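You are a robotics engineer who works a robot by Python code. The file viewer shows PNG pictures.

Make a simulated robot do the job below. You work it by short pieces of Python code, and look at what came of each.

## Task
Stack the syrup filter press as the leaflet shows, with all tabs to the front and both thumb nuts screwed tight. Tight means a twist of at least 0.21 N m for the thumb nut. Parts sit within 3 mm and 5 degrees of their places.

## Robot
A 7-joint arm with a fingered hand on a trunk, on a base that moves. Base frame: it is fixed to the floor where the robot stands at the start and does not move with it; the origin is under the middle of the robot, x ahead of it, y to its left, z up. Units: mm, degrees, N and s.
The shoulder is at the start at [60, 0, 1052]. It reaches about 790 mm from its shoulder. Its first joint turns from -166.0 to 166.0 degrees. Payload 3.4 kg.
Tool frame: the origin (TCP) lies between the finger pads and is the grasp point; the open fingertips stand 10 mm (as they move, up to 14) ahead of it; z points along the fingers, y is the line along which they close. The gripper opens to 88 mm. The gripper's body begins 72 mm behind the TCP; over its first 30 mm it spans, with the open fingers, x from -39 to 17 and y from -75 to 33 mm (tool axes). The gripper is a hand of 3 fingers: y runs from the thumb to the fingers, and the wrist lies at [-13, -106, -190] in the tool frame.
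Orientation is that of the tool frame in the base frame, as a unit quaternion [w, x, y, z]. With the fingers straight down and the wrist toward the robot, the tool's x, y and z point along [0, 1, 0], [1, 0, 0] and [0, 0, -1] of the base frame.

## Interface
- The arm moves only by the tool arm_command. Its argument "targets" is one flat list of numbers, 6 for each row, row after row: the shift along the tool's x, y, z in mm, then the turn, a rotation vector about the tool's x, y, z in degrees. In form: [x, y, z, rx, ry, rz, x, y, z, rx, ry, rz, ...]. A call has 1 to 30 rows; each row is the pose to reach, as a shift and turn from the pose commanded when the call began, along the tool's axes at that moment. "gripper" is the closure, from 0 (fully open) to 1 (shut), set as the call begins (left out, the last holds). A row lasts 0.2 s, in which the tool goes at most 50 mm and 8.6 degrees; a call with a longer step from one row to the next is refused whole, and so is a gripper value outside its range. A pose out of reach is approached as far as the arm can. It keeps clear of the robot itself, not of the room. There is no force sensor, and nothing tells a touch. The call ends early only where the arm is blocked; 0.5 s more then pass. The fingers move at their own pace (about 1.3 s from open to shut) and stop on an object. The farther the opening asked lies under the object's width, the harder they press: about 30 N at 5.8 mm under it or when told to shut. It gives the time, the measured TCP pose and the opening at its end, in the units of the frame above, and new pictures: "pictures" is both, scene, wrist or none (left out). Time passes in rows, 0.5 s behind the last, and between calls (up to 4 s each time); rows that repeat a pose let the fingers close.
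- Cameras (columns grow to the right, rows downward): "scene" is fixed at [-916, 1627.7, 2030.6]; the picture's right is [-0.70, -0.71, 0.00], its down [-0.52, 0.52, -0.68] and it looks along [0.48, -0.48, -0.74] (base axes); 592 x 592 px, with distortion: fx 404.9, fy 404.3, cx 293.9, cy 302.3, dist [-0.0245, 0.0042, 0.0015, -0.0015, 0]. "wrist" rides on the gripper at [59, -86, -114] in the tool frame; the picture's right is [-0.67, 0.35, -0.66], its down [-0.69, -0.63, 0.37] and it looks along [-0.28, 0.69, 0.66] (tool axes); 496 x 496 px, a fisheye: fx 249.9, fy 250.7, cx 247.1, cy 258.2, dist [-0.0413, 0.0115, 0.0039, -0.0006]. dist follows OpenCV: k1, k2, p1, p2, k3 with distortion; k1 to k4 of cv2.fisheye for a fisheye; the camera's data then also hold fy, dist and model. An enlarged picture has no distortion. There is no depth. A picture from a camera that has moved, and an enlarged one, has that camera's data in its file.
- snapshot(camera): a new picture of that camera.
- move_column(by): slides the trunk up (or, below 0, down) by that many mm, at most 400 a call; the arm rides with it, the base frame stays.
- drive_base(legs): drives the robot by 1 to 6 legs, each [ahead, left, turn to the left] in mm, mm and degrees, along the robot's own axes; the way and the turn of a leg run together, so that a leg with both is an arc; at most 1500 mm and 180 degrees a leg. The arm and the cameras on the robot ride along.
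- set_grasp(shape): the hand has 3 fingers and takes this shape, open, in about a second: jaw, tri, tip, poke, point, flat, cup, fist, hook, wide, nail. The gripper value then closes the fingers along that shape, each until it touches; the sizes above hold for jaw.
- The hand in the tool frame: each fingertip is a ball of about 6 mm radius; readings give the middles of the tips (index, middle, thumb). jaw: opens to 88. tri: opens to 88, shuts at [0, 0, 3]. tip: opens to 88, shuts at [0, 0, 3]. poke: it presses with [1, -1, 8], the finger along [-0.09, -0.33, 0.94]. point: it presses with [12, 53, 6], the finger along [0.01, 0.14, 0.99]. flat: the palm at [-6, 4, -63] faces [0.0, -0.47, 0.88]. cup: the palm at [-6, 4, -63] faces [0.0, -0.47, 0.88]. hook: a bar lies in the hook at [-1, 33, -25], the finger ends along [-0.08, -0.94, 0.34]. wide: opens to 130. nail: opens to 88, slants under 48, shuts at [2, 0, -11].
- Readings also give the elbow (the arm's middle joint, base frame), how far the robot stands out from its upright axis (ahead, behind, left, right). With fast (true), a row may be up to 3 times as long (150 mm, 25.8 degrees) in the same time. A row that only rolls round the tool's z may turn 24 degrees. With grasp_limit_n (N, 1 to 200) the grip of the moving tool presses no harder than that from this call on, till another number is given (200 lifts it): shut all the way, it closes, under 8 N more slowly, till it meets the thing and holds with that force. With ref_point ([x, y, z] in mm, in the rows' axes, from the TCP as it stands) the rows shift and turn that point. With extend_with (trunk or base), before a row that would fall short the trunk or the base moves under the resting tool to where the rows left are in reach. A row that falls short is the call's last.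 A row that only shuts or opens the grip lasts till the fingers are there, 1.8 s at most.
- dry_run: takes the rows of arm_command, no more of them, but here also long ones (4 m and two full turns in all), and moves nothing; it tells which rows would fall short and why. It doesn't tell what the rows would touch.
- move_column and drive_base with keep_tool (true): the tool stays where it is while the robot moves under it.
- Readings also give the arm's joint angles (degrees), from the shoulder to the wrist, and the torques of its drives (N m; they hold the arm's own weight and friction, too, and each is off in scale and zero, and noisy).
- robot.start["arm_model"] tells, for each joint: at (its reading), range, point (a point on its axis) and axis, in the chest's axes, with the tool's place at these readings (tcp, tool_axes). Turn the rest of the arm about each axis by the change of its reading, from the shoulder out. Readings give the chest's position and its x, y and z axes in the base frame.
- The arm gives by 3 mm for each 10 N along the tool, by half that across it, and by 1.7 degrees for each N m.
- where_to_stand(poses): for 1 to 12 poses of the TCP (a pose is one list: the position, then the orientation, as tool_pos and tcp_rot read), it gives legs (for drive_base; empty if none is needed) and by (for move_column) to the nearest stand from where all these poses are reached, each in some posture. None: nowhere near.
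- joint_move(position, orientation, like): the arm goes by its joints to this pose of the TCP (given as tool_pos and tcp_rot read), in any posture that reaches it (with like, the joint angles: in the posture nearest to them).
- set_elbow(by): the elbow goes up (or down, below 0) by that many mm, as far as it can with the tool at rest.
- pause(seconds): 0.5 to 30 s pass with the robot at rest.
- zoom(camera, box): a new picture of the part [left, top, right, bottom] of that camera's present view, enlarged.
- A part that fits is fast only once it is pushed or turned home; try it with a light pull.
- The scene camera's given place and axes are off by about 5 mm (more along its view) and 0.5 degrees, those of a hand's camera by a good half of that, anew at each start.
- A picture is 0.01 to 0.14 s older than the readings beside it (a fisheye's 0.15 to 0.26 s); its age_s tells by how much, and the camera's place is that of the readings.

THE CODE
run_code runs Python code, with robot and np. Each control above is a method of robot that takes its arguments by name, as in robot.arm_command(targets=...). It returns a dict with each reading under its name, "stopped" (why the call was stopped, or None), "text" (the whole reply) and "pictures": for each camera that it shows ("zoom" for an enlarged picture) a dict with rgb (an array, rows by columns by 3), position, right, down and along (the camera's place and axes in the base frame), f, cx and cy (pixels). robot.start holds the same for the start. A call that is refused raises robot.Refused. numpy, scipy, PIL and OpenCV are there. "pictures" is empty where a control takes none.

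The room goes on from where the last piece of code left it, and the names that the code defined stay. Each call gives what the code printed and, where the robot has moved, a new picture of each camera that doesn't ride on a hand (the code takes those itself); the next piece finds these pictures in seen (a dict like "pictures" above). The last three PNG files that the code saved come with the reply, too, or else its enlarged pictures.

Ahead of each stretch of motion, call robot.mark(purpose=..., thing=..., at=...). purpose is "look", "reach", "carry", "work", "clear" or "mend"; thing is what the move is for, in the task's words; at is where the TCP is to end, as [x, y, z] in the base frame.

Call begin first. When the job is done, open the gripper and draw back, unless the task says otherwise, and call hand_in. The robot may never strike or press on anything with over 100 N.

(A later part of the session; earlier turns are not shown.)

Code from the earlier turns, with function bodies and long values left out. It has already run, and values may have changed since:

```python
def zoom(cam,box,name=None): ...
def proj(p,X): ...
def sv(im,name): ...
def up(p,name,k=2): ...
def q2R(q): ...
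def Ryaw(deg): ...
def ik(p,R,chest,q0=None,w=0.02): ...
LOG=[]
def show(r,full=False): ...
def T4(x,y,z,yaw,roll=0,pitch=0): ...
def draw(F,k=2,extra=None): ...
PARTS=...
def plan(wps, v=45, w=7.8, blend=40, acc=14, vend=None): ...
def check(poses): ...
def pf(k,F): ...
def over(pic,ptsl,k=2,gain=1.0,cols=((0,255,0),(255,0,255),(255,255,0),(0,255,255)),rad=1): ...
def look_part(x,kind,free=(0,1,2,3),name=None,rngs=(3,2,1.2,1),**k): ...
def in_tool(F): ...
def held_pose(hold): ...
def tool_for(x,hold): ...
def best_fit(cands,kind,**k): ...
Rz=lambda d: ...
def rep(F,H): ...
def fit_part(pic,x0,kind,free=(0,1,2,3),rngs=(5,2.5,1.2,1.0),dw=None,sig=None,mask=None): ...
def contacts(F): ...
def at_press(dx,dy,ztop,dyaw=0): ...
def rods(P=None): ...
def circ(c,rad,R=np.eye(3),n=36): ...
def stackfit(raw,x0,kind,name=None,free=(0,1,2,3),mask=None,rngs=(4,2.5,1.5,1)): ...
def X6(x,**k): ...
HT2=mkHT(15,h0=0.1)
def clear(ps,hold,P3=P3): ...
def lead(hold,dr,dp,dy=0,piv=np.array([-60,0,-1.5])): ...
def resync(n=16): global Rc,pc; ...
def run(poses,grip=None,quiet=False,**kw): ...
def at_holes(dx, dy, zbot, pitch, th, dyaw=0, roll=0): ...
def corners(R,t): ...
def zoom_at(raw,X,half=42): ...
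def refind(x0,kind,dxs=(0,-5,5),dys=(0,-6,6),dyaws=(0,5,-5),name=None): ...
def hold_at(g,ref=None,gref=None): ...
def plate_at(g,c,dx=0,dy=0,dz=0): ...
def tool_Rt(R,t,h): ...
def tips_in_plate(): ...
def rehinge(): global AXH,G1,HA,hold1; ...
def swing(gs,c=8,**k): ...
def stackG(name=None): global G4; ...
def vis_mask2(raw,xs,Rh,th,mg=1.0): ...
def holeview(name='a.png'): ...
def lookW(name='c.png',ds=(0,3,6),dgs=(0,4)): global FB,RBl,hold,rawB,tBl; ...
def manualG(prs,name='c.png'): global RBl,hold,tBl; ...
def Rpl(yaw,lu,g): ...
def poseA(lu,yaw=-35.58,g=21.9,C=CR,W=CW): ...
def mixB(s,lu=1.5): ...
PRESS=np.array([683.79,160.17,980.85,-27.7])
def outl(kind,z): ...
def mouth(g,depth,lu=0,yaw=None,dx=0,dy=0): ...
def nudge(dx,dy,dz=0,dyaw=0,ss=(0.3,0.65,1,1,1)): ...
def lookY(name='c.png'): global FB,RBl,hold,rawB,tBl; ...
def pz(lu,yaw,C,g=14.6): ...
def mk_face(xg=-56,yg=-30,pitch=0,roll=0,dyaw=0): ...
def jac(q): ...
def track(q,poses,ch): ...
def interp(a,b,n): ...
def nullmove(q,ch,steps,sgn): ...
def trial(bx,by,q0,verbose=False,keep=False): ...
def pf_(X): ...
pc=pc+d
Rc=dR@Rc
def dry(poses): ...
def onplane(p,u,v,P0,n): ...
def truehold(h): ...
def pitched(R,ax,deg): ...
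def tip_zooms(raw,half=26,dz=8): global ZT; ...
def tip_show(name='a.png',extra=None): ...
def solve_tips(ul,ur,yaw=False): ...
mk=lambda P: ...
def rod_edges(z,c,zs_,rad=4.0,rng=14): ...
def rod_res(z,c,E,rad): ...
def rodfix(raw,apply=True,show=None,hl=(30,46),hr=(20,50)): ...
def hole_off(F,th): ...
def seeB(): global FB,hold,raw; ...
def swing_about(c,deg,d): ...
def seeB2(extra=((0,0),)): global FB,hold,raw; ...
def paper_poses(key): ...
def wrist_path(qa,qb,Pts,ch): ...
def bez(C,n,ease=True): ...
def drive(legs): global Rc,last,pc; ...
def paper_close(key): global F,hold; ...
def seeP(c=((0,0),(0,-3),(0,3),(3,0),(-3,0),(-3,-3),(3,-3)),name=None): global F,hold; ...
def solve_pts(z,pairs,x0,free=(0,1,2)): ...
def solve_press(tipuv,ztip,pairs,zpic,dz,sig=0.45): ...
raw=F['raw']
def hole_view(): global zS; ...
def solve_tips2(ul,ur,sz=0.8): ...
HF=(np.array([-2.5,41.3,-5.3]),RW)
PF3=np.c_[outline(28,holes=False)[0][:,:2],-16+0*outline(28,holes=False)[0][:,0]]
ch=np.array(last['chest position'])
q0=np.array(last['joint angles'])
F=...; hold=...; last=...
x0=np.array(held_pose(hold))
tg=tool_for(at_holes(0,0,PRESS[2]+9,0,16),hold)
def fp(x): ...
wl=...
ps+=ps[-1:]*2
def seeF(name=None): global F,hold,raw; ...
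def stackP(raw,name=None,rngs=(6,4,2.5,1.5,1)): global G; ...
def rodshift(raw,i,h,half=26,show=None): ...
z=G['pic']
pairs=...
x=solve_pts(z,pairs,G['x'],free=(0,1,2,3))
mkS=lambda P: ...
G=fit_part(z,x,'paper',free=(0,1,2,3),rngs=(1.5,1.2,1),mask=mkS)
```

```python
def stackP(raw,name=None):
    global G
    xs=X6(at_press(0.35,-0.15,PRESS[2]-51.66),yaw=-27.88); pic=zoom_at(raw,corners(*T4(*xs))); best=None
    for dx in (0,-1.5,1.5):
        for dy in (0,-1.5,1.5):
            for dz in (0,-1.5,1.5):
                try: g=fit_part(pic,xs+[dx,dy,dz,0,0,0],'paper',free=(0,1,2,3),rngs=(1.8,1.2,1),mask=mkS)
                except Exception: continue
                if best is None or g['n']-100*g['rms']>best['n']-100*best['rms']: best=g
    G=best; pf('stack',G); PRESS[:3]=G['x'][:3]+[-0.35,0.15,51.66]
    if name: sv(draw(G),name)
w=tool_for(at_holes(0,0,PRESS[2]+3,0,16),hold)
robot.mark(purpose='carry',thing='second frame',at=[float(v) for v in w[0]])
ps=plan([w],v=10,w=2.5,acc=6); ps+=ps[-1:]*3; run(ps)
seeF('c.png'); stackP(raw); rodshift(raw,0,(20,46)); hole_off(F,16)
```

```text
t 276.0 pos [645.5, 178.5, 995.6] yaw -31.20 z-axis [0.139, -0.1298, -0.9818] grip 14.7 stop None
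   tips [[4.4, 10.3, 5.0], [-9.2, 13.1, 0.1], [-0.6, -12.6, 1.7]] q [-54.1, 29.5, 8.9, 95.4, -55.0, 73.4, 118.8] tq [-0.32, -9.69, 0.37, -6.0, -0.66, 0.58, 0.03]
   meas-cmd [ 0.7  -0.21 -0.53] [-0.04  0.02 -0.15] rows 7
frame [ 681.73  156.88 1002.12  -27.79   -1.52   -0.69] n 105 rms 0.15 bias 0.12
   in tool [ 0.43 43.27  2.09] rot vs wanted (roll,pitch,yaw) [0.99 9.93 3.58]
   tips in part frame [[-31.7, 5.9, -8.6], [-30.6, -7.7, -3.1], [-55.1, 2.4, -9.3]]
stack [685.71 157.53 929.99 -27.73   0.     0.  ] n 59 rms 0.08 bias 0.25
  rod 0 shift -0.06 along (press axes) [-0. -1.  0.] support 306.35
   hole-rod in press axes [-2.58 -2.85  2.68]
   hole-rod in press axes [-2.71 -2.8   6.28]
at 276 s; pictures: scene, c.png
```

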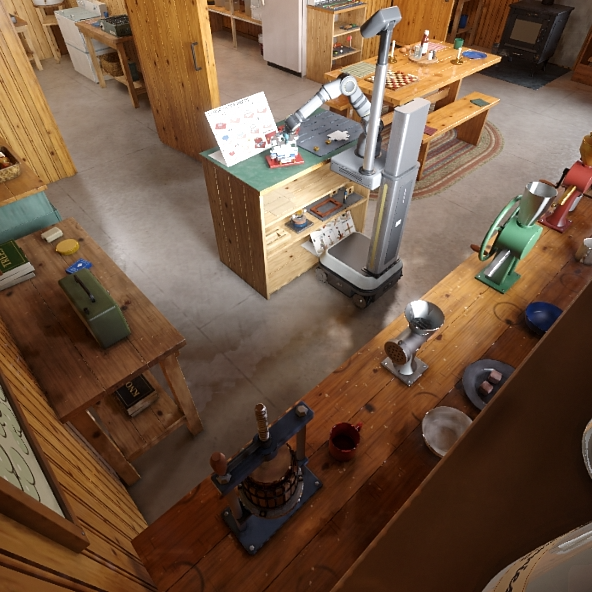

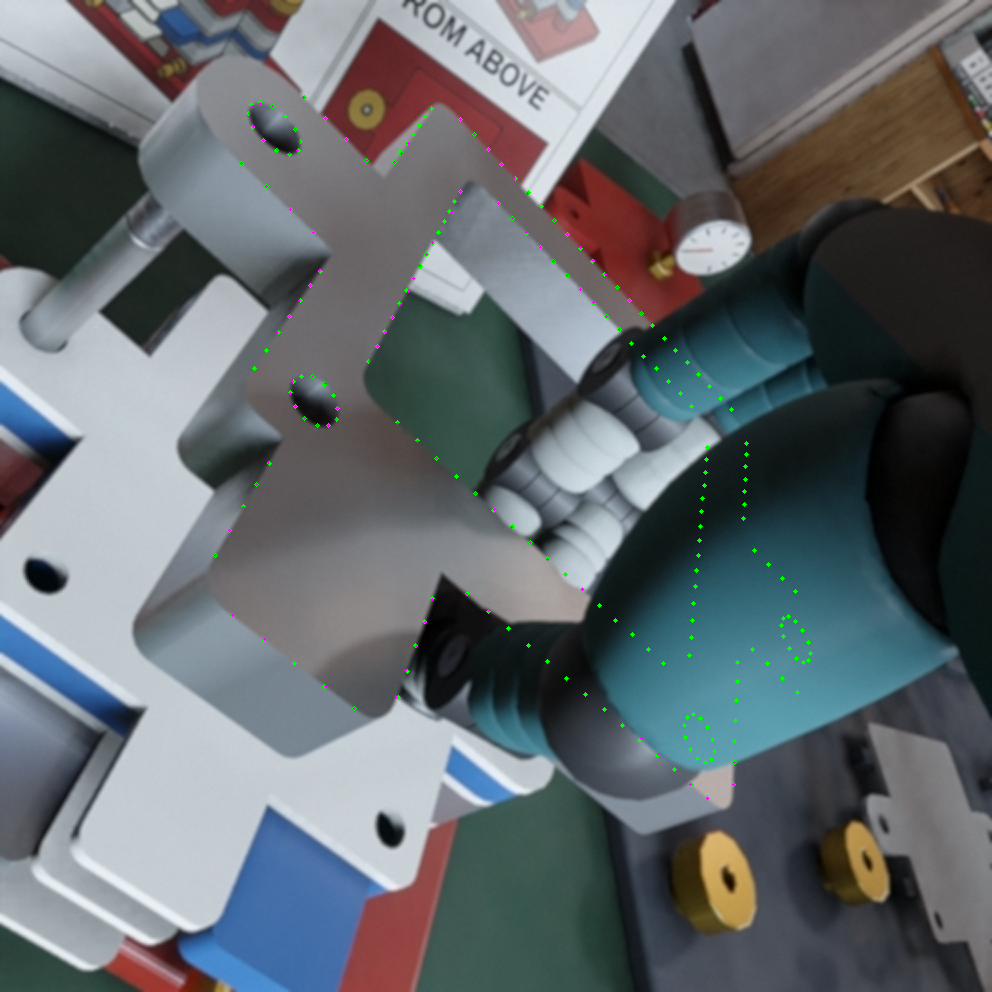

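```python
w=tool_for(at_holes(-0.6,-0.6,PRESS[2]+1.8,0,16),hold)
robot.mark(purpose='carry',thing='second frame',at=[float(v) for v in w[0]])
ps=plan([w],v=3,w=1.0,acc=3); ps+=ps[-1:]*2; run(ps)
seeF('c.png'); stackP(raw); rodshift(raw,0,(22,46)); hole_off(F,16)
```

```text
t 277.1 pos [647.8, 179.5, 993.4] yaw -31.49 z-axis [0.1441, -0.1066, -0.9838] grip 14.7 stop None
   tips [[4.4, 10.3, 5.0], [-9.2, 13.1, 0.1], [-0.6, -12.6, 1.7]] q [-53.7, 29.1, 8.7, 96.2, -55.3, 71.8, 119.9] tq [-0.24, -9.52, 0.21, -6.21, -0.66, 0.57, 0.04]
   meas-cmd [ 0.19  0.1  -0.63] [-0.35 -0.17 -0.24] rows 5
frame [684.46 157.38 999.48 -27.83   0.01  -0.03] n 104 rms 0.14 bias 0.12
   in tool [ 0.34 43.23  2.05] rot vs wanted (roll,pitch,yaw) [1.   9.91 3.5 ]
   tips in part frame [[-31.6, 5.9, -8.6], [-30.6, -7.7, -3.2], [-55.0, 2.4, -9.3]]
stack [685.37 158.23 929.32 -27.75   0.     0.  ] n 59 rms 0.11 bias 0.25
  rod 0 shift -0.19 along (press axes) [ 0. -1.  0.] support 240.31
   hole-rod in press axes [ 0.07 -1.14  2.52]
   hole-rod in press axes [-0.11 -1.14  2.49]
at 277 s; pictures: scene, c.png
```

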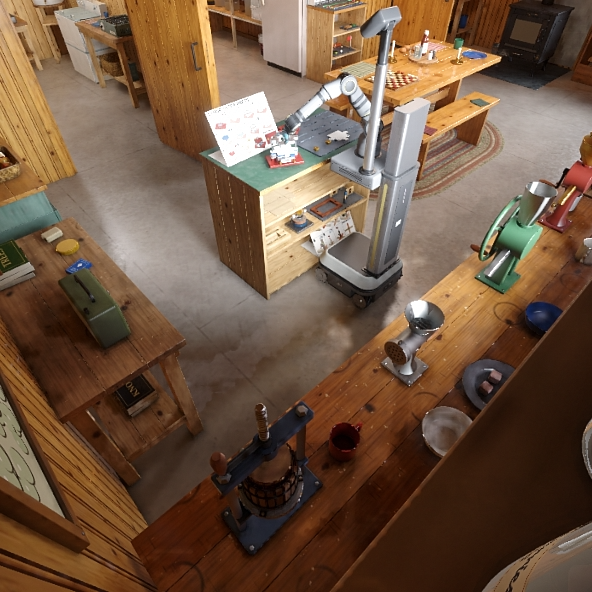

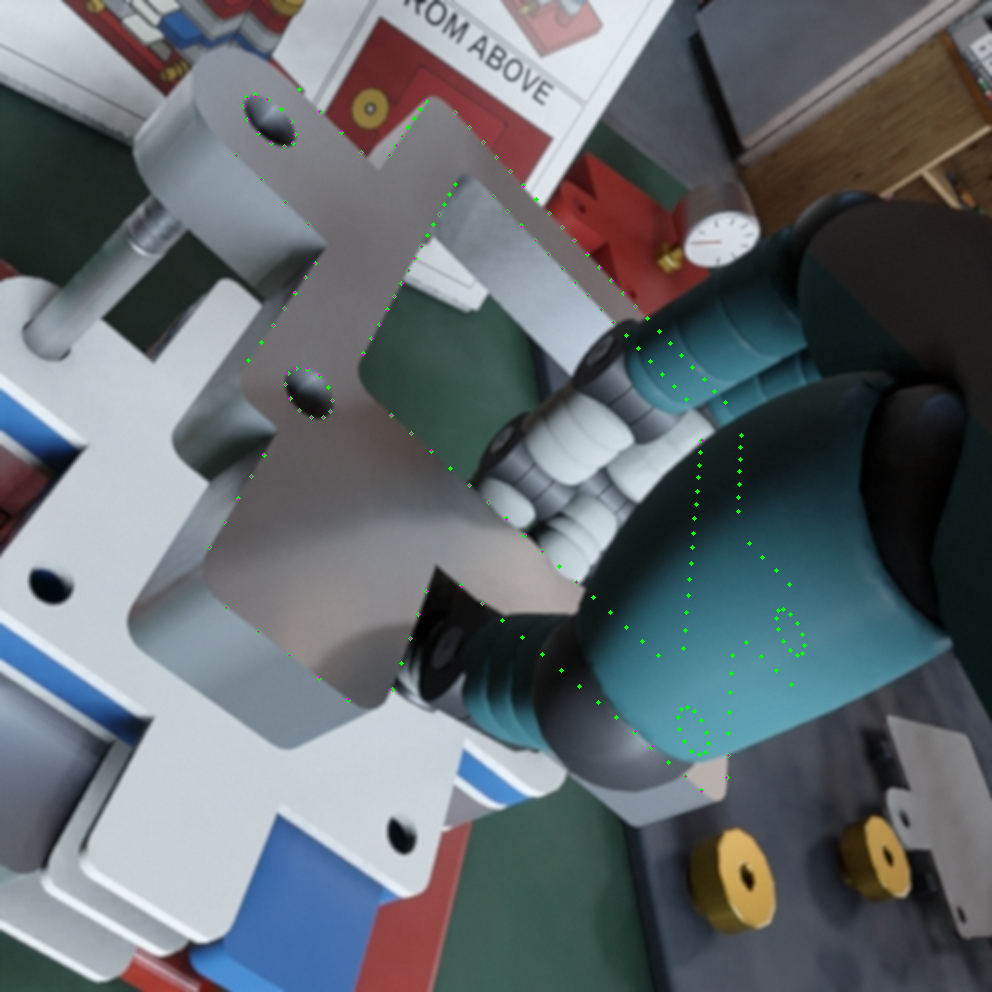

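```python
w0=tool_for(at_holes(0,0.05,PRESS[2]+1.8,0,16),hold); w1=tool_for(at_holes(0,0.05,PRESS[2]-4.5,0,16),hold)
robot.mark(purpose='carry',thing='second frame',at=[float(v) for v in w1[0]])
run([w0]+[(w0[0]+(w1[0]-w0[0])*s,w1[1]) for s in (0.15,0.4,0.7,1,1)])
seeF('c.png'); stackP(raw); rodshift(raw,0,(26,46)); hole_off(F,16); zoom('scene',[268,122,308,162],'s.png');
```

```text
t 278.4 pos [647.8, 179.2, 986.5] yaw -30.98 z-axis [0.139, -0.1001, -0.9852] grip 15.0 stop None
   tips [[4.4, 10.3, 5.0], [-9.2, 12.7, -0.8], [-0.6, -12.6, 1.7]] q [-53.5, 29.5, 8.7, 96.6, -55.4, 70.6, 120.2] tq [-0.31, -9.36, 0.21, -6.32, -0.67, 0.49, 0.05]
   meas-cmd [-0.36 -1.2  -0.54] [-0.04  0.14  0.2 ] rows 6
frame [684.83 158.13 992.64 -27.81   2.22  -0.35] n 106 rms 0.16 bias 0.12
   in tool [-0.03 43.23  1.88] rot vs wanted (roll,pitch,yaw) [3.22 9.62 3.25]
   tips in part frame [[-31.6, 5.9, -8.8], [-31.1, -7.4, -2.0], [-55.0, 2.3, -9.2]]
stack [686.47 158.37 928.4  -28.12   0.     0.  ] n 60 rms 0.08 bias 0.25
  rod 0 shift -0.07 along (press axes) [ 0. -1.  0.] support 182.27
   hole-rod in press axes [-0.81 -0.38 -0.77]
   hole-rod in press axes [-0.92 -0.28 -6.04]
at 278 s; pictures: scene, c.png, s.png
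```

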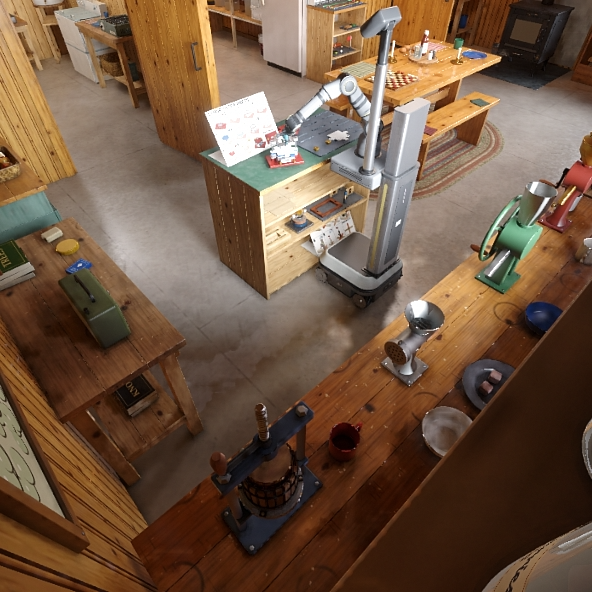

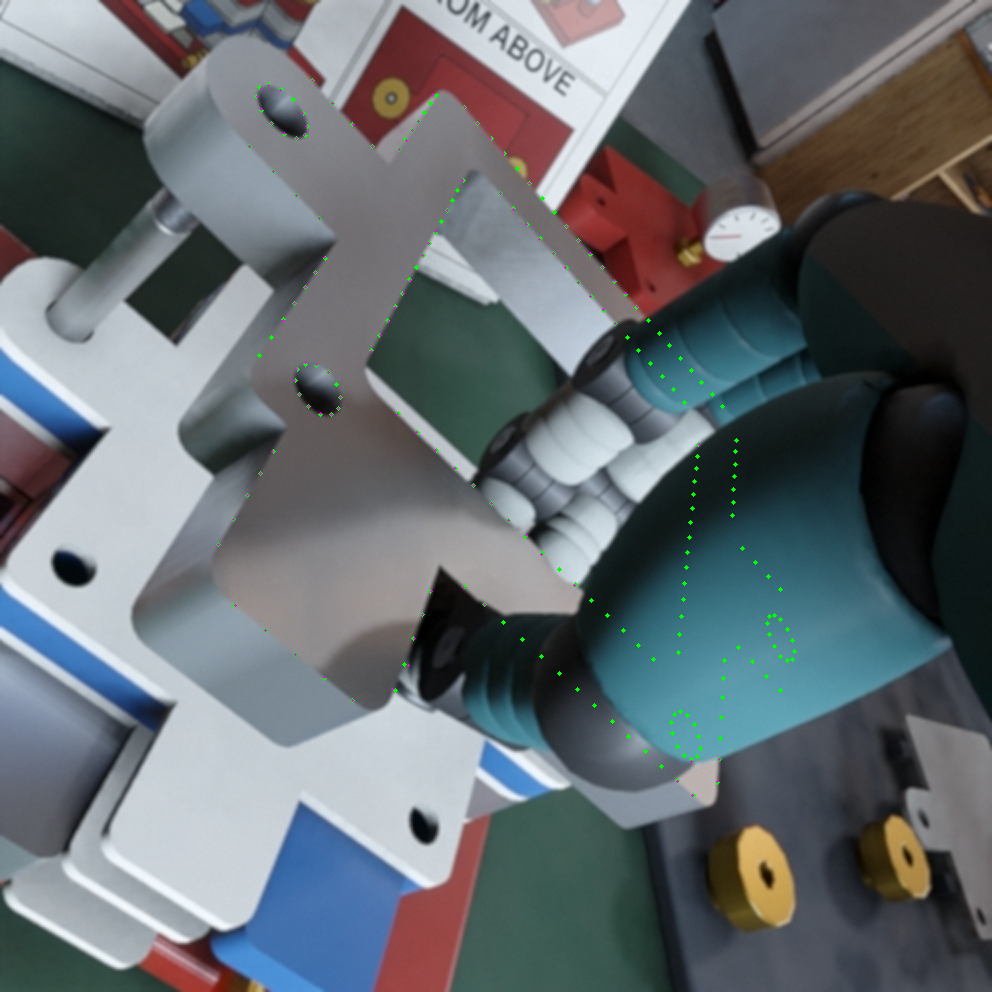

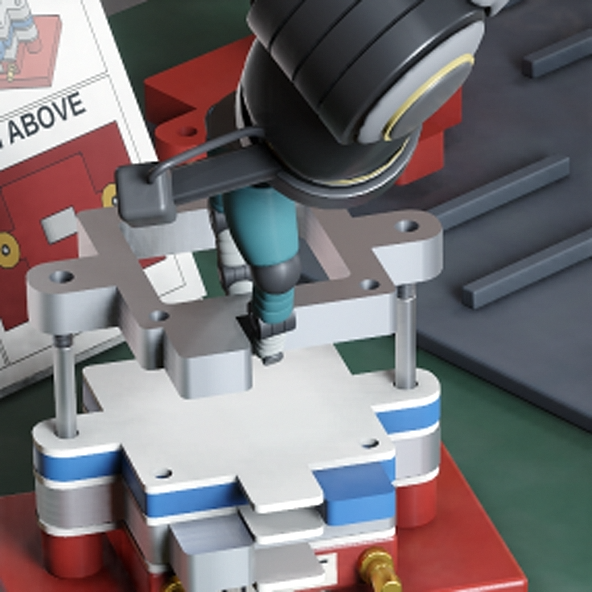

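```python
w=swing_about(rods()[1],-0.3,[0.7,0.5,0.0])
robot.mark(purpose='carry',thing='second frame',at=[float(v) for v in w[0]])
run([w]*3)
def seeF(name=None):
    global F,hold,raw
    F=best_fit([np.array(held_pose(lead(hold,dr,dp,dy,piv=np.array([-41.5,2,-8])))) for dr,dp,dy in ((0,0,0),(0,0,3),(0,0,-3),(3,0,0),(-3,0,0),(0,3,0),(0,-3,0))],'frame'); pf('frame',F); rep(F,HF); contacts(F); hold=in_tool(F); raw=F['raw']
    if name: sv(draw(F),name)
seeF('c.png'); stackP(raw); rodshift(raw,0,(28,46)); hole_off(F,16)
```

```text
t 279.2 pos [649.2, 180.6, 987.7] yaw -31.51 z-axis [0.1456, -0.1012, -0.9841] grip 13.9 stop None
   tips [[4.4, 10.3, 5.0], [-9.8, 12.7, -0.5], [-0.6, -12.6, 1.7]] q [-53.7, 29.9, 8.6, 96.2, -55.5, 70.9, 120.7] tq [0.16, -9.43, 0.52, -6.35, -0.62, 0.56, 0.0]
   meas-cmd [-0.24  0.05  0.66] [-0.04 -0.29  0.  ] rows 3
frame [685.9  157.92 992.09 -28.16   2.27   0.32] n 108 rms 0.15 bias 0.12
   in tool [-0.21 43.14  2.43] rot vs wanted (roll,pitch,yaw) [ 3.24 10.3   3.19]
   tips in part frame [[-31.5, 6.1, -8.7], [-31.0, -7.9, -2.1], [-54.9, 2.5, -9.3]]
stack [686.28 158.24 930.16 -27.72   0.     0.  ] n 63 rms 0.13 bias 0.25
  rod 0 shift 0.08 along (press axes) [-0.01 -1.    0.  ] support 132.23
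   hole-rod in press axes [ 0.6   0.16 -3.02]
   hole-rod in press axes [-0.39  0.27 -8.41]
at 279 s; pictures: scene, c.png
```

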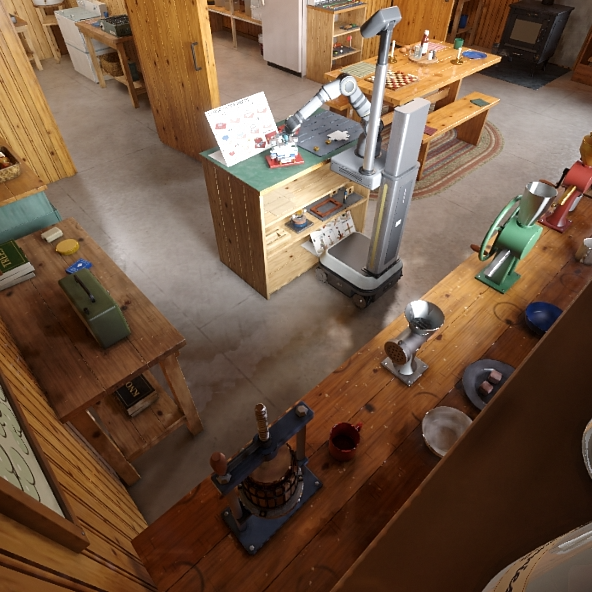

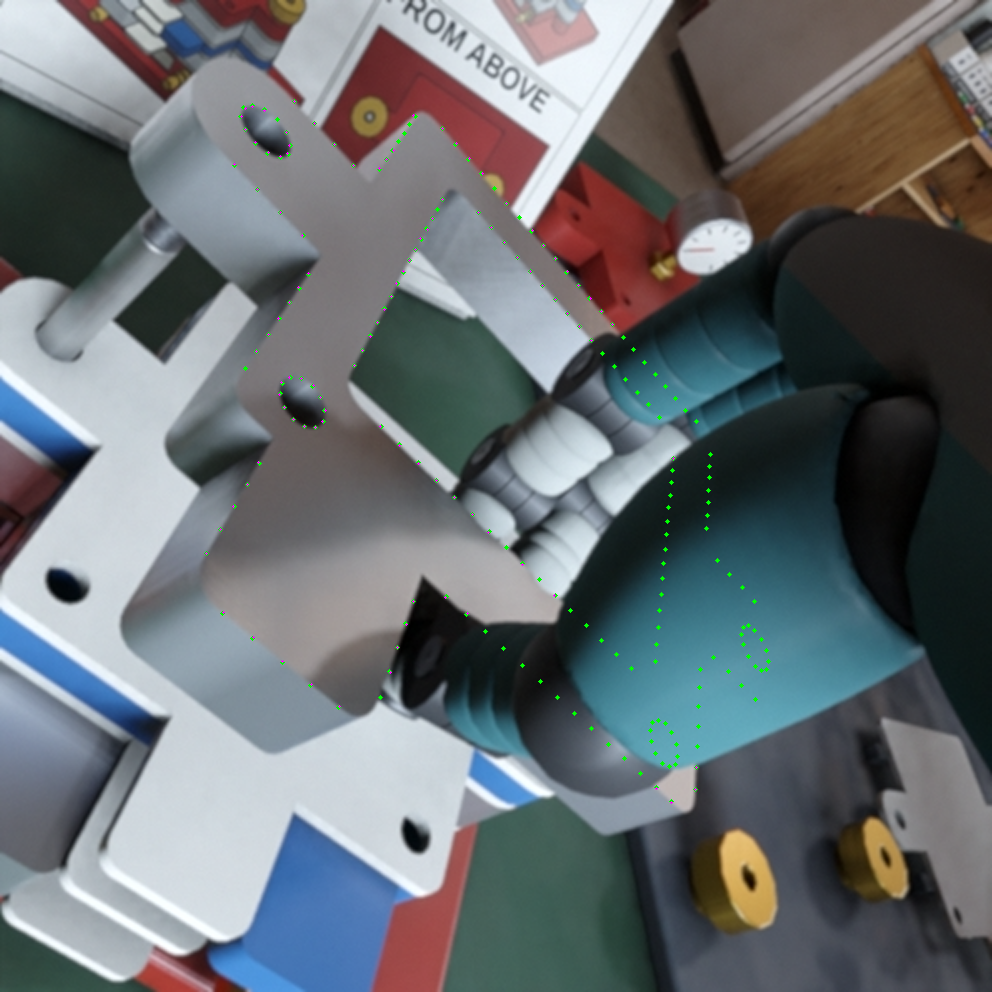

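```python
rodshift(raw,0,(22,40),half=24,show='a.png')
zs=zoom('scene',[266,136,284,154],'s.png')
```

```text
rod 0 shift 0.08 along (press axes) [-0.01 -1.    0.  ] support 144.24
at 279 s; pictures: a.png, s.png
```

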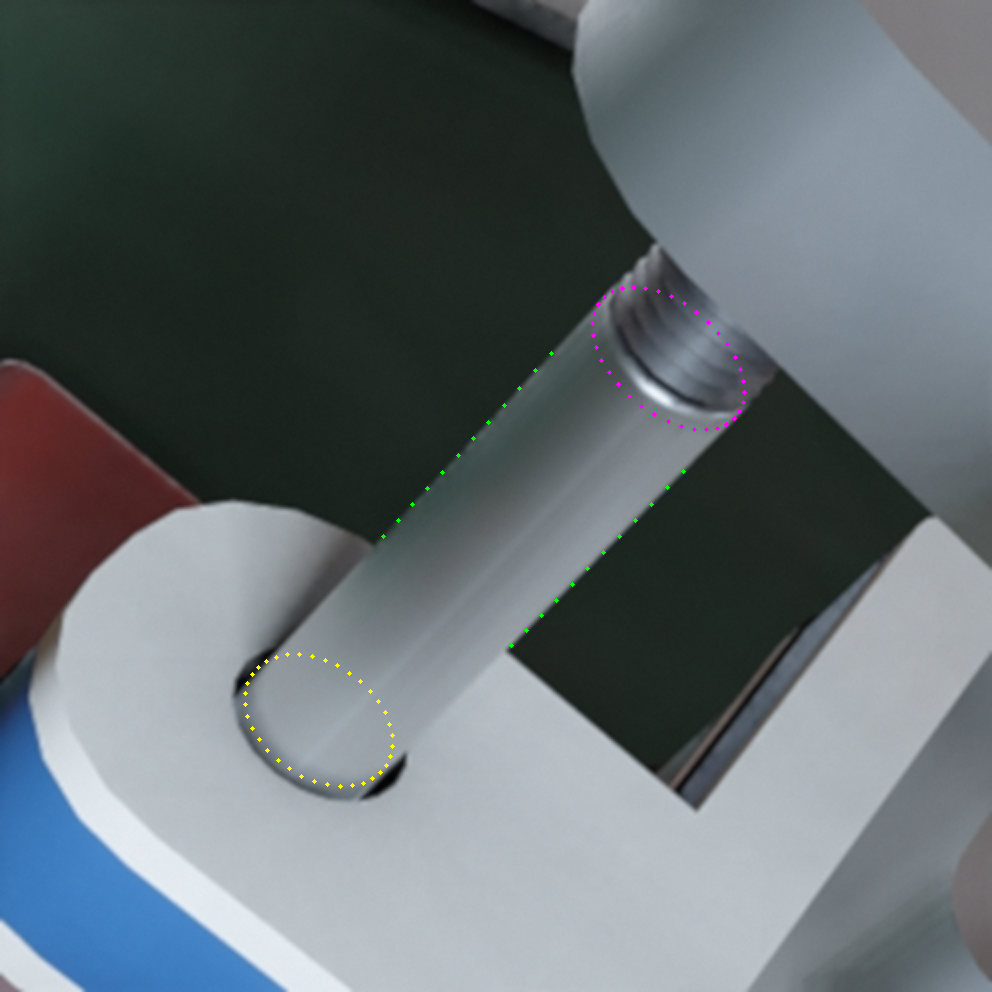

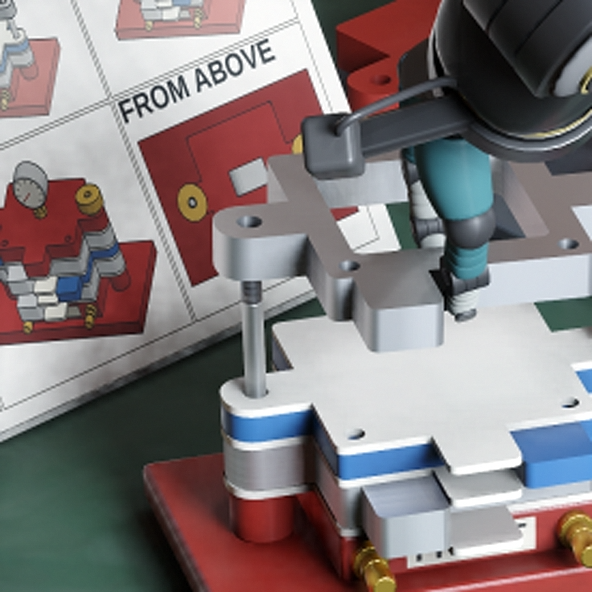

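```python
wm=tool_for(at_holes(0,0,PRESS[2]-11,0,16,roll=0.5),hold); w=tool_for(at_holes(0,0,PRESS[2]-51.66+1.5,0,16,roll=0.2),hold)
robot.mark(purpose='carry',thing='second frame',at=[float(v) for v in w[0]])
ps=plan([(wm[0],wm[1],6),(w[0],w[1],10)],acc=5,blend=3,w=12); ps+=ps[-1:]; assert check(ps); run(ps)
seeF('c.png'); hole_off(F,16); zoom('scene',[268,122,308,162],'s.png');
```

```text
t 280.7 pos [649.3, 180.7, 943.4] yaw -30.57 z-axis [0.1352, -0.1292, -0.9824] grip 13.9 stop None
   tips [[4.4, 10.3, 5.0], [-9.8, 12.7, -0.5], [-0.6, -12.6, 1.7]] q [-54.6, 36.0, 7.6, 95.9, -57.5, 68.4, 124.0] tq [-0.33, -9.64, 0.31, -4.48, -0.42, 0.45, 0.02]
   meas-cmd [0.08 0.19 1.13] [ 0.23 -0.29  0.21] rows 7
frame [685.84 158.09 947.55 -27.87   0.44  -0.02] n 94 rms 0.12 bias 0.12
   in tool [-0.45 43.19  2.56] rot vs wanted (roll,pitch,yaw) [ 3.47 10.29  3.06]
   tips in part frame [[-31.6, 6.2, -8.6], [-31.0, -7.7, -2.0], [-55.0, 2.6, -9.2]]
   hole-rod in press axes [  0.2   -0.18 -49.75]
   hole-rod in press axes [ -0.07  -0.18 -50.79]
at 281 s; pictures: scene, c.png, s.png
```

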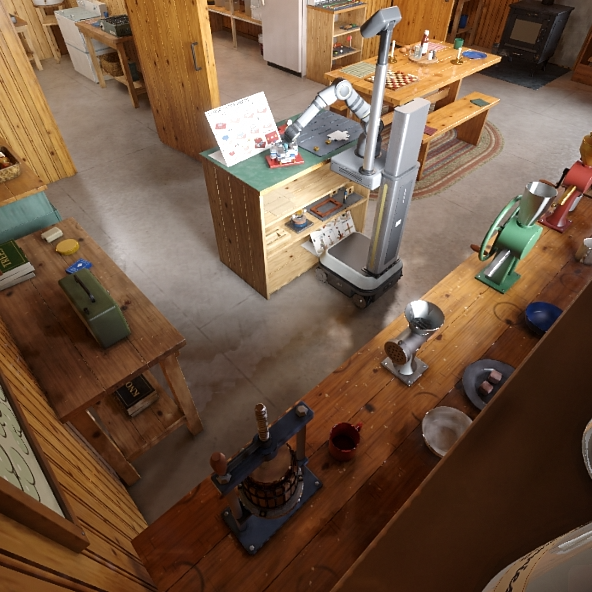

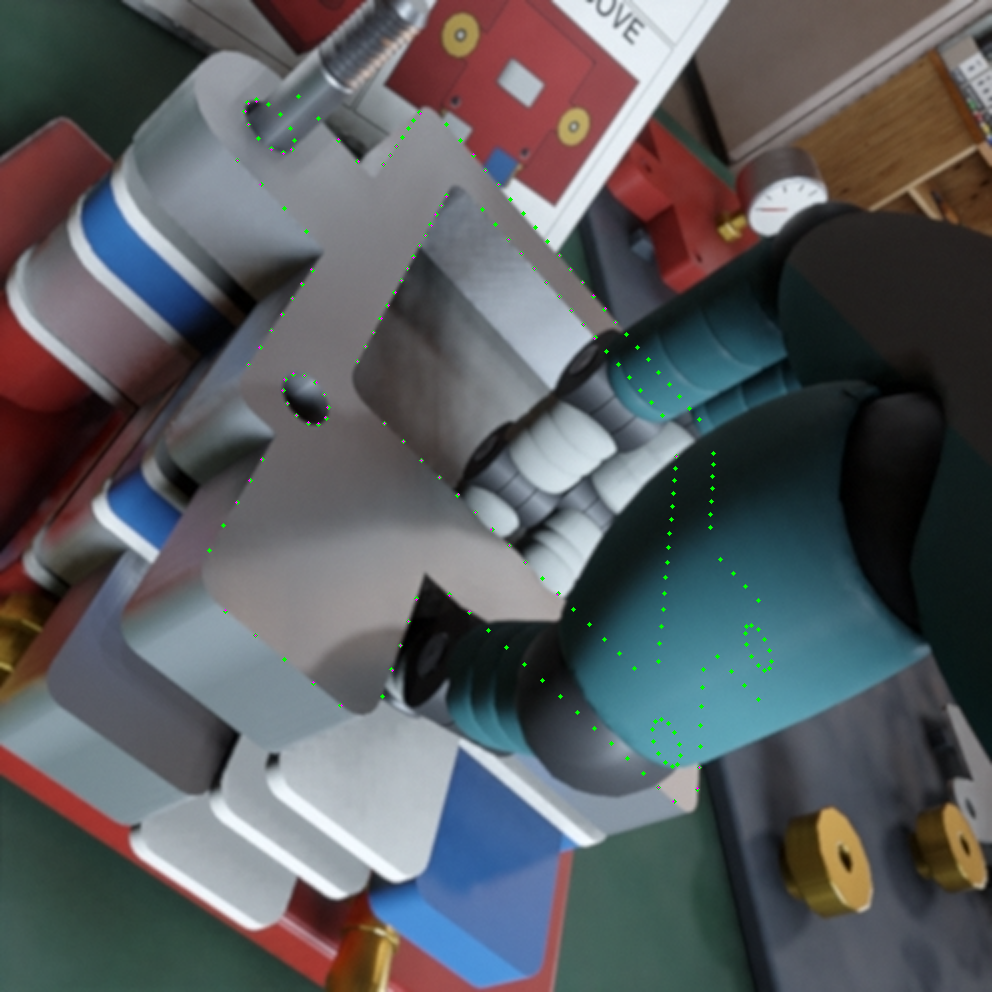

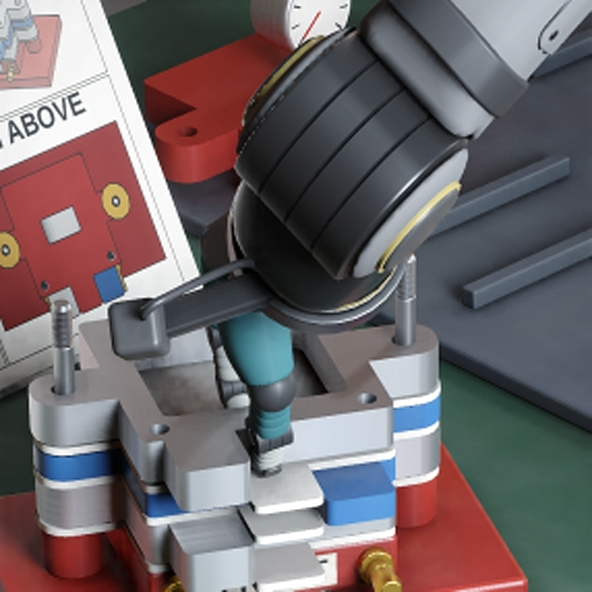

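```python
def sweep(c,ch,y0,y1,q0,step=8):
    ys=np.arange(y0,y1+np.sign(y1-y0)*0.1,np.sign(y1-y0)*step); return ys,track(q0,[(np.array(c,float),Ryaw(y)) for y in ys],ch)
RD=rods()
for bx,by,cz in [(258,70,1101),(258,70,1040),(200,70,1101),(160,70,1101),(200,130,1101)]:
    ch=np.array([bx,by,cz],float); print(ch)
    for i,(ya,yb) in enumerate([(150,-70),(20,-160)]):
        c=np.r_[RD[i][:2],985]; hd=np.degrees(np.arctan2(c[1]-by,c[0]-bx-60))
        qm,e=ik(c,Ryaw(hd),ch,np.array([-hd,10,0,110,0,30,0.]),w=0.1)
        ys,o=sweep(c,ch,hd,ya,qm); qa=o[-1][0]
        ys,o=sweep(c,ch,ya,yb,qa); Q=np.array([a[0] for a in o]); qb=Q[-1]
        ys,o2=sweep(c,ch,yb,ya,qb)
        print('  rod',i,'mid',qm.round(0),'start',qa.round(0),'end',qb.round(0),'back',o2[-1][0].round(0),'err',round(max(a[1] for a in o),1),'maxstep',np.abs(np.diff(Q,axis=0)).max(0).round(0))
```

```text
[ 258.   70. 1101.]
  rod 0 mid [-16.   7.   2. 125.   5.  11.  -7.] start [   7.   48.   31.   68.    6.   92. -129.] end [-55.  28. -25.  99. -28.  65. 113.] back [   6.   47.   30.   69.    8.   91. -128.] err 0.0 maxstep [16.  3. 14.  5. 24.  6. 33.]
  rod 1 mid [ -8. -12.  -6. 145.   3.  10.  -6.] start [-27. -12. -28. 144.  17.  11. -30.] end [122. -49. 114.  94.  23.  98. 140.] back [-36. -13. -37. 143.  18.  12. -36.] err 0.0 maxstep [20.  3. 22.  4. 14.  6. 24.]
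[ 258.   70. 1040.]
  rod 0 mid [-19.  -0.  -1. 120.   3.  23.  -5.] start [  -9.   41.    4.   63.   23.  103. -135.] end [-34.  20.   2.  94. -38.  77. 114.] back [  -9.   40.    4.   64.   24.  102. -134.] err 0.0 maxstep [ 2.  3.  2.  5. 16.  6. 23.]
  rod 1 mid [ -5. -20.  -3. 139.   1.  24.  -4.] start [-14. -20. -14. 138.   8.  25. -20.] end [  1.  24.  15.  89. -12. 104. 172.] back [  59.  118.  132.  138. -112.  112.   37.] err 0.0 maxstep [14.  8. 20.  4.  9.  8. 16.]
[ 200.   70. 1101.]
  rod 0 mid [-14.  17.   2. 111.   2.  15.  -4.] start [   3.   68.   43.   35.   -9.  106. -122.] end [-60.  43. -43.  83. -11.  64.  97.] back [   3.   68.   44.   35.  -10.  106. -122.] err 0.0 maxstep [15.  4. 14. 10.  9.  8. 19.]
  rod 1 mid [ -2.   1.  -1. 132.   8.  10. -10.] start [  4.   3.   0. 130.  48.  19. -66.] end [-14.  41.  -6.  74.  -6. 101. 165.] back [  4.   2.   1. 131.  43.  16. -57.] err 0.0 maxstep [ 4.  3.  1.  4. 34.  6. 43.]
[ 160.   70. 1101.]
  rod 0 mid [-14.  24.   2. 101.   1.  18.  -3.] start [  19.   86.  119.   51.  -75.  110. -102.] end [  10.   81.   92.   70. -115.  115.  117.] back [  -6.   87.  147.   12. -115.  115. -121.] err 24.1 maxstep [ 6.  9.  9. 17. 11.  4. 14.]
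  rod 1 mid [  1.   9.   2. 123.   5.  12.  -6.] start [ 26.  11.  24. 120.  32.  18. -52.] end [-26.  56. -34.  56.  12. 108. 152.] back [ 19.  10.  18. 121.  30.  16. -45.] err 0.0 maxstep [17.  3. 15.  5. 20.  6. 29.]
[ 200.  130. 1101.]
  rod 0 mid [ -7.  14.   2. 115.   3.  14.  -4.] start [  11.   65.   42.   41.  -10.  107. -129.] end [-55.  36. -41.  92. -17.  58.  95.] back [  11.   65.   43.   42.  -10.  106. -128.] err 0.0 maxstep [16.  3. 15.  6. 12.  7. 21.]
  rod 1 mid [  6.   1.  -1. 132.   8.  10. -10.] start [ 15.   5.   0. 128.  53.  25. -78.] end [ -6.  39.  -5.  77. -10.  98. 159.] back [ 13.   4.  -1. 129.  52.  23. -74.] err 0.0 maxstep [ 4.  3.  1.  4. 35.  6. 43.]
at 281 s; pictures: none, as the robot has not moved
```

```python
robot.mark(purpose='clear',thing='second frame',at=[float(v) for v in pc+[0,0,60]])
p0=pc.copy()
run([(pc+[0,0,-0.5],Rc),(pc,Rc),(pc+[0,0,1.5],Rc)],grip=1-38/88,grasp_limit_n=200)
F=refind(X6(at_press(0,0,PRESS[2]-35.66)),'frame',dxs=(0,),dys=(0,),dyaws=(0,),name='c.png'); FS7=F
xP=X6(PARTS['P2'][1]); xP[2]=879.2; pT,RT=tool_for(xP,HT2); Rp,_=T4(*xP)
ch=np.array(last['chest position']); q0=np.array(last['joint angles'])
hov=(pT+[-5,0,55],RT)
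ps=plan([(pc+[-6,3,68],Rc,25),(np.array([635,-30,1015.]),Ryaw(-62)),hov],blend=[25,120]); print(len(ps),dry(ps))
for (p,R),(q,e) in list(zip(ps,track(q0,ps,ch)))[1::2]: print(p.round(0),q.round(0),round(e,1))
HP=np.array([[x,y,z] for x in (-15,11) for y in (-32,0,32) for z in (9,-10)]+[[x,y,-30] for x in (-20,15) for y in (-40,52)])
print('tips clear',clear(ps,(np.zeros(3),np.eye(3)),HP))
```

```text
t 282.6 pos [649.4, 180.8, 944.3] yaw -30.55 z-axis [0.1274, -0.1315, -0.9831] grip 37.1 stop None
   tips [[4.3, 25.3, 4.0], [-8.8, 25.2, 3.0], [0.0, -25.9, 2.9]] q [-54.5, 35.9, 7.7, 95.6, -57.1, 68.8, 123.3] tq [-0.42, -7.59, 0.62, -3.15, -0.07, 0.07, -0.05]
   meas-cmd [0.18 0.29 0.53] [0.1  0.16 0.17] rows 3
frame [686.26 157.38 945.44 -27.85  -0.22  -0.62] n 95 rms 0.12 bias 0.12
15 every row is in reach
[646. 182. 981.] [-55.  32.   9.  94. -55.  72. 120.] 0.0
[ 641.  136. 1012.] [-51.  22.   8. 102. -50.  74. 119.] 0.0
[ 638.   48. 1013.] [-44.  12.   5. 115. -45.  70. 121.] 0.0
[ 630.  -39. 1004.] [-37.   4.  -1. 124. -41.  67. 120.] 0.0
[ 618. -124.  985.] [-30.   2.  -8. 130. -41.  64. 117.] 0.0
[ 603. -207.  959.] [-22.   7. -15. 132. -42.  60. 113.] 0.0
[ 592. -266.  941.] [-16.  13. -21. 129. -43.  57. 110.] 0.0
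tips clear 22.346820046158633
at 283 s; pictures: scene, c.png
```

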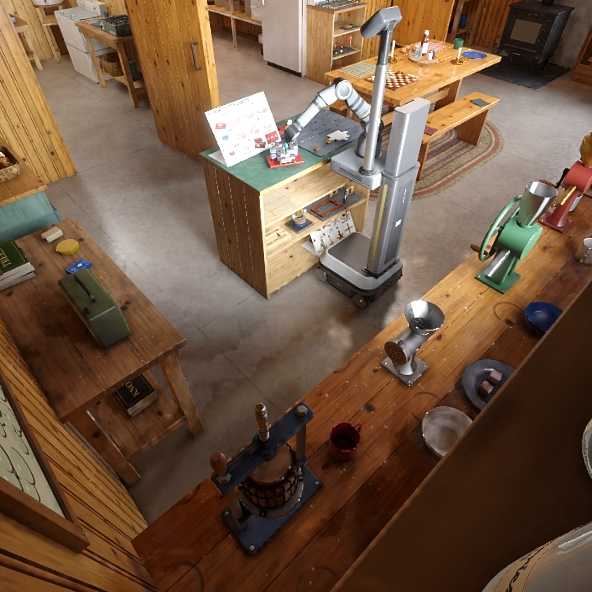

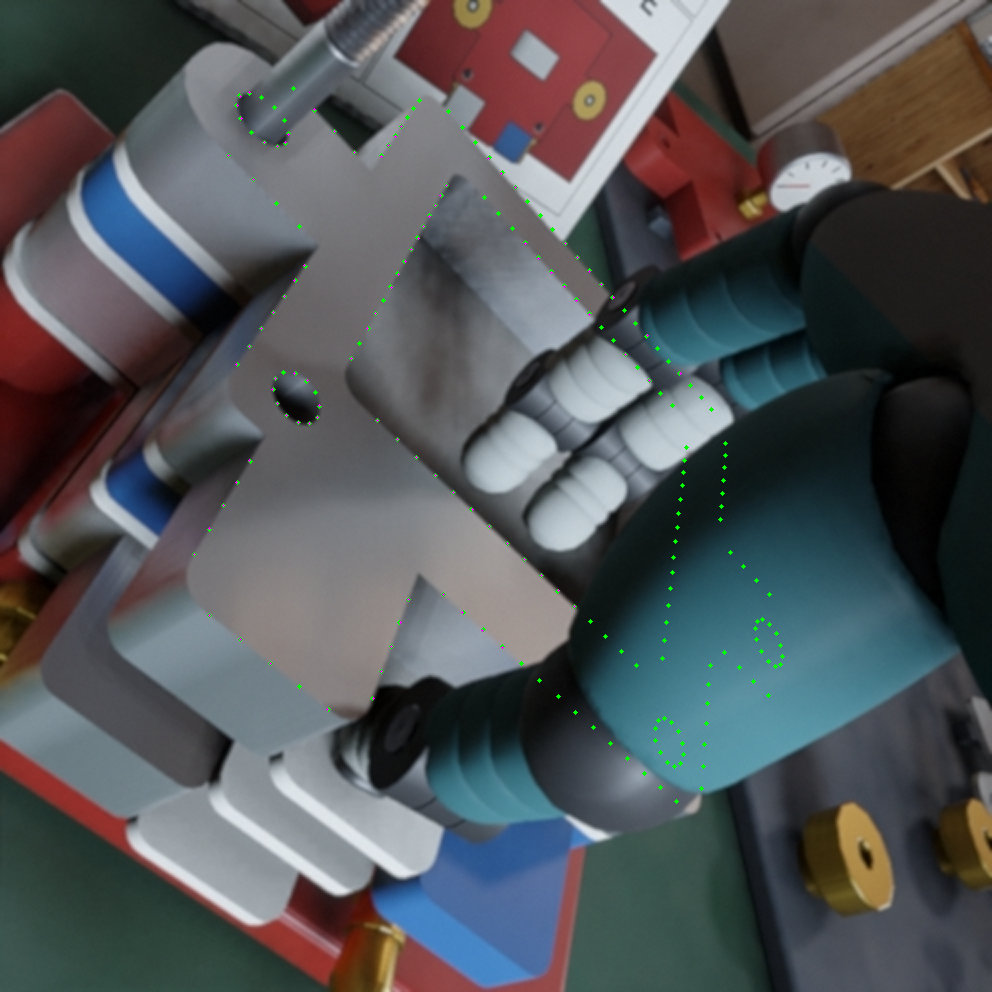

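```python
robot.mark(purpose='reach',thing='last filter paper',at=[float(v) for v in pT])
run(ps)
def drive(legs,**k):
    global pc,Rc,last
    r=robot.drive_base(legs=legs,**k); print(r['stopped'],r['robot x, y, heading'])
    d=np.array(r['tool_pos'])-np.array(last['tool_pos']); dR=q2R(r['tcp_rot'])@q2R(last['tcp_rot']).T
    pc=pc+d; Rc=dR@Rc; last=r; LOG.append(r); resync(); show(r); return r
r=drive([[-3,185,-0.5]],keep_tool=True)
F=refind(xP,'paper',dxs=(0,-3,3),dys=(0,-3,3),dyaws=(0,),name='b.png'); zoom('scene',[266,122,308,164],'s.png');
```

```text
t 286.8 pos [590.5, -276.0, 936.5] yaw -90.32 z-axis [-0.258, -0.0168, -0.966] grip 37.1 stop None
   tips [[4.3, 25.3, 4.0], [-8.8, 25.2, 3.0], [0.0, -25.9, 2.9]] q [-13.8, 14.6, -21.3, 128.9, -42.8, 55.8, 109.0] tq [-0.86, -5.33, 0.01, -4.08, -0.25, 0.43, 0.03]
   meas-cmd [-0.06  0.53 -0.85] [-0.12 -0.06  0.05] rows 15
None [252.5, 47.7, -0.2]
resync 16 [-0.55  0.68 -0.85  0.09  0.06  0.15] rms 0.286195635704304 tips [5.0, 25.0, 4.0, -9.0, 25.0, 3.0, 0.1, -25.9, 3.0]
t 291.1 pos [589.0, -277.3, 935.2] yaw -90.66 z-axis [-0.258, -0.016, -0.966] grip 37.1 stop None
   tips [[4.3, 25.3, 4.0], [-8.8, 25.2, 3.0], [0.0, -25.9, 2.9]] q [9.4, 28.2, -29.0, 111.3, -42.2, 40.0, 83.4] tq [-0.71, -7.5, -0.97, -4.27, -0.33, 0.09, 0.03]
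paper [ 654.63 -278.52  879.09   -0.73    0.12   -0.03] n 107 rms 0.09 bias 0.25
at 291 s; pictures: scene, b.png, s.png
```

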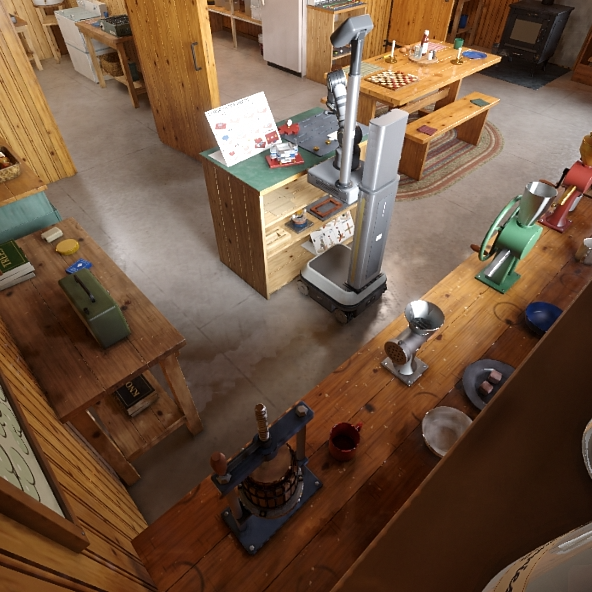

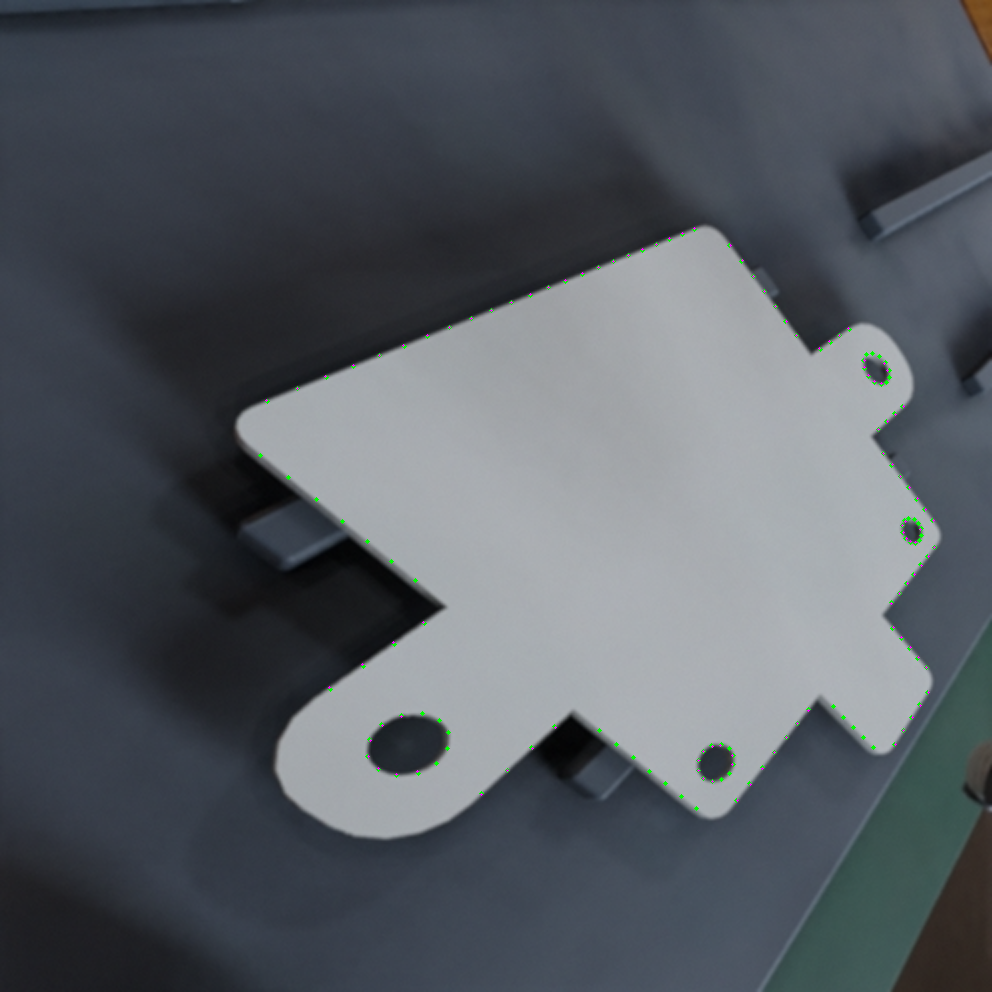

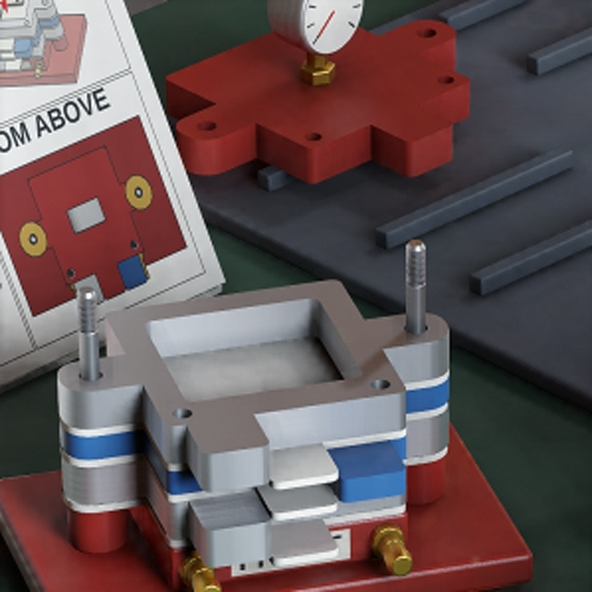

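```python
xP=X6(F['x'][:4]); xP[2]=879.0; pT,RT=tool_for(xP,HT2); Rp,_=T4(*xP)
robot.mark(purpose='reach',thing='last filter paper',at=[float(v) for v in pT])
ps=plan([(pT+Rp@np.array([-4,0,20]),RT,20),(pT+Rp@np.array([-1.8,0,1.0]),RT,8)],acc=7,blend=8); ps+=ps[-1:]*2; assert check(ps)
run(ps)
F=look_part(xP,'paper',free=range(6),name='c.png',rngs=(8,5,3,2,1.2,1)); pf('P2',F); rep(F,HT2); contacts(F)
print(Rp.T@(tool_for(F['x'],HT2)[0]-pc))
```

```text
t 292.7 pos [592.8, -276.3, 884.3] yaw -90.55 z-axis [-0.258, -0.0163, -0.966] grip 37.1 stop None
   tips [[4.3, 25.3, 4.0], [-8.8, 25.2, 3.0], [0.0, -25.9, 2.9]] q [8.7, 37.1, -29.2, 110.7, -42.8, 33.8, 89.6] tq [-0.16, -8.0, -1.16, -3.48, -0.24, 0.17, -0.01]
   meas-cmd [0.44 0.17 1.15] [-0.15 -0.06 -0.07] rows 8
P2 [ 655.76 -279.32  877.7    -0.68    0.14   -0.07] n 122 rms 0.09 bias 0.25
   in tool [ 62.68   2.24 -11.12] rot vs wanted (roll,pitch,yaw) [ 0.14 -0.07  0.05]
   tips in part frame [[-60.2, -23.3, 1.0], [-72.6, -23.1, 5.4], [-64.3, 27.9, 2.2]]
[ 2.93 -0.85 -2.37]
at 293 s; pictures: scene, c.png
```

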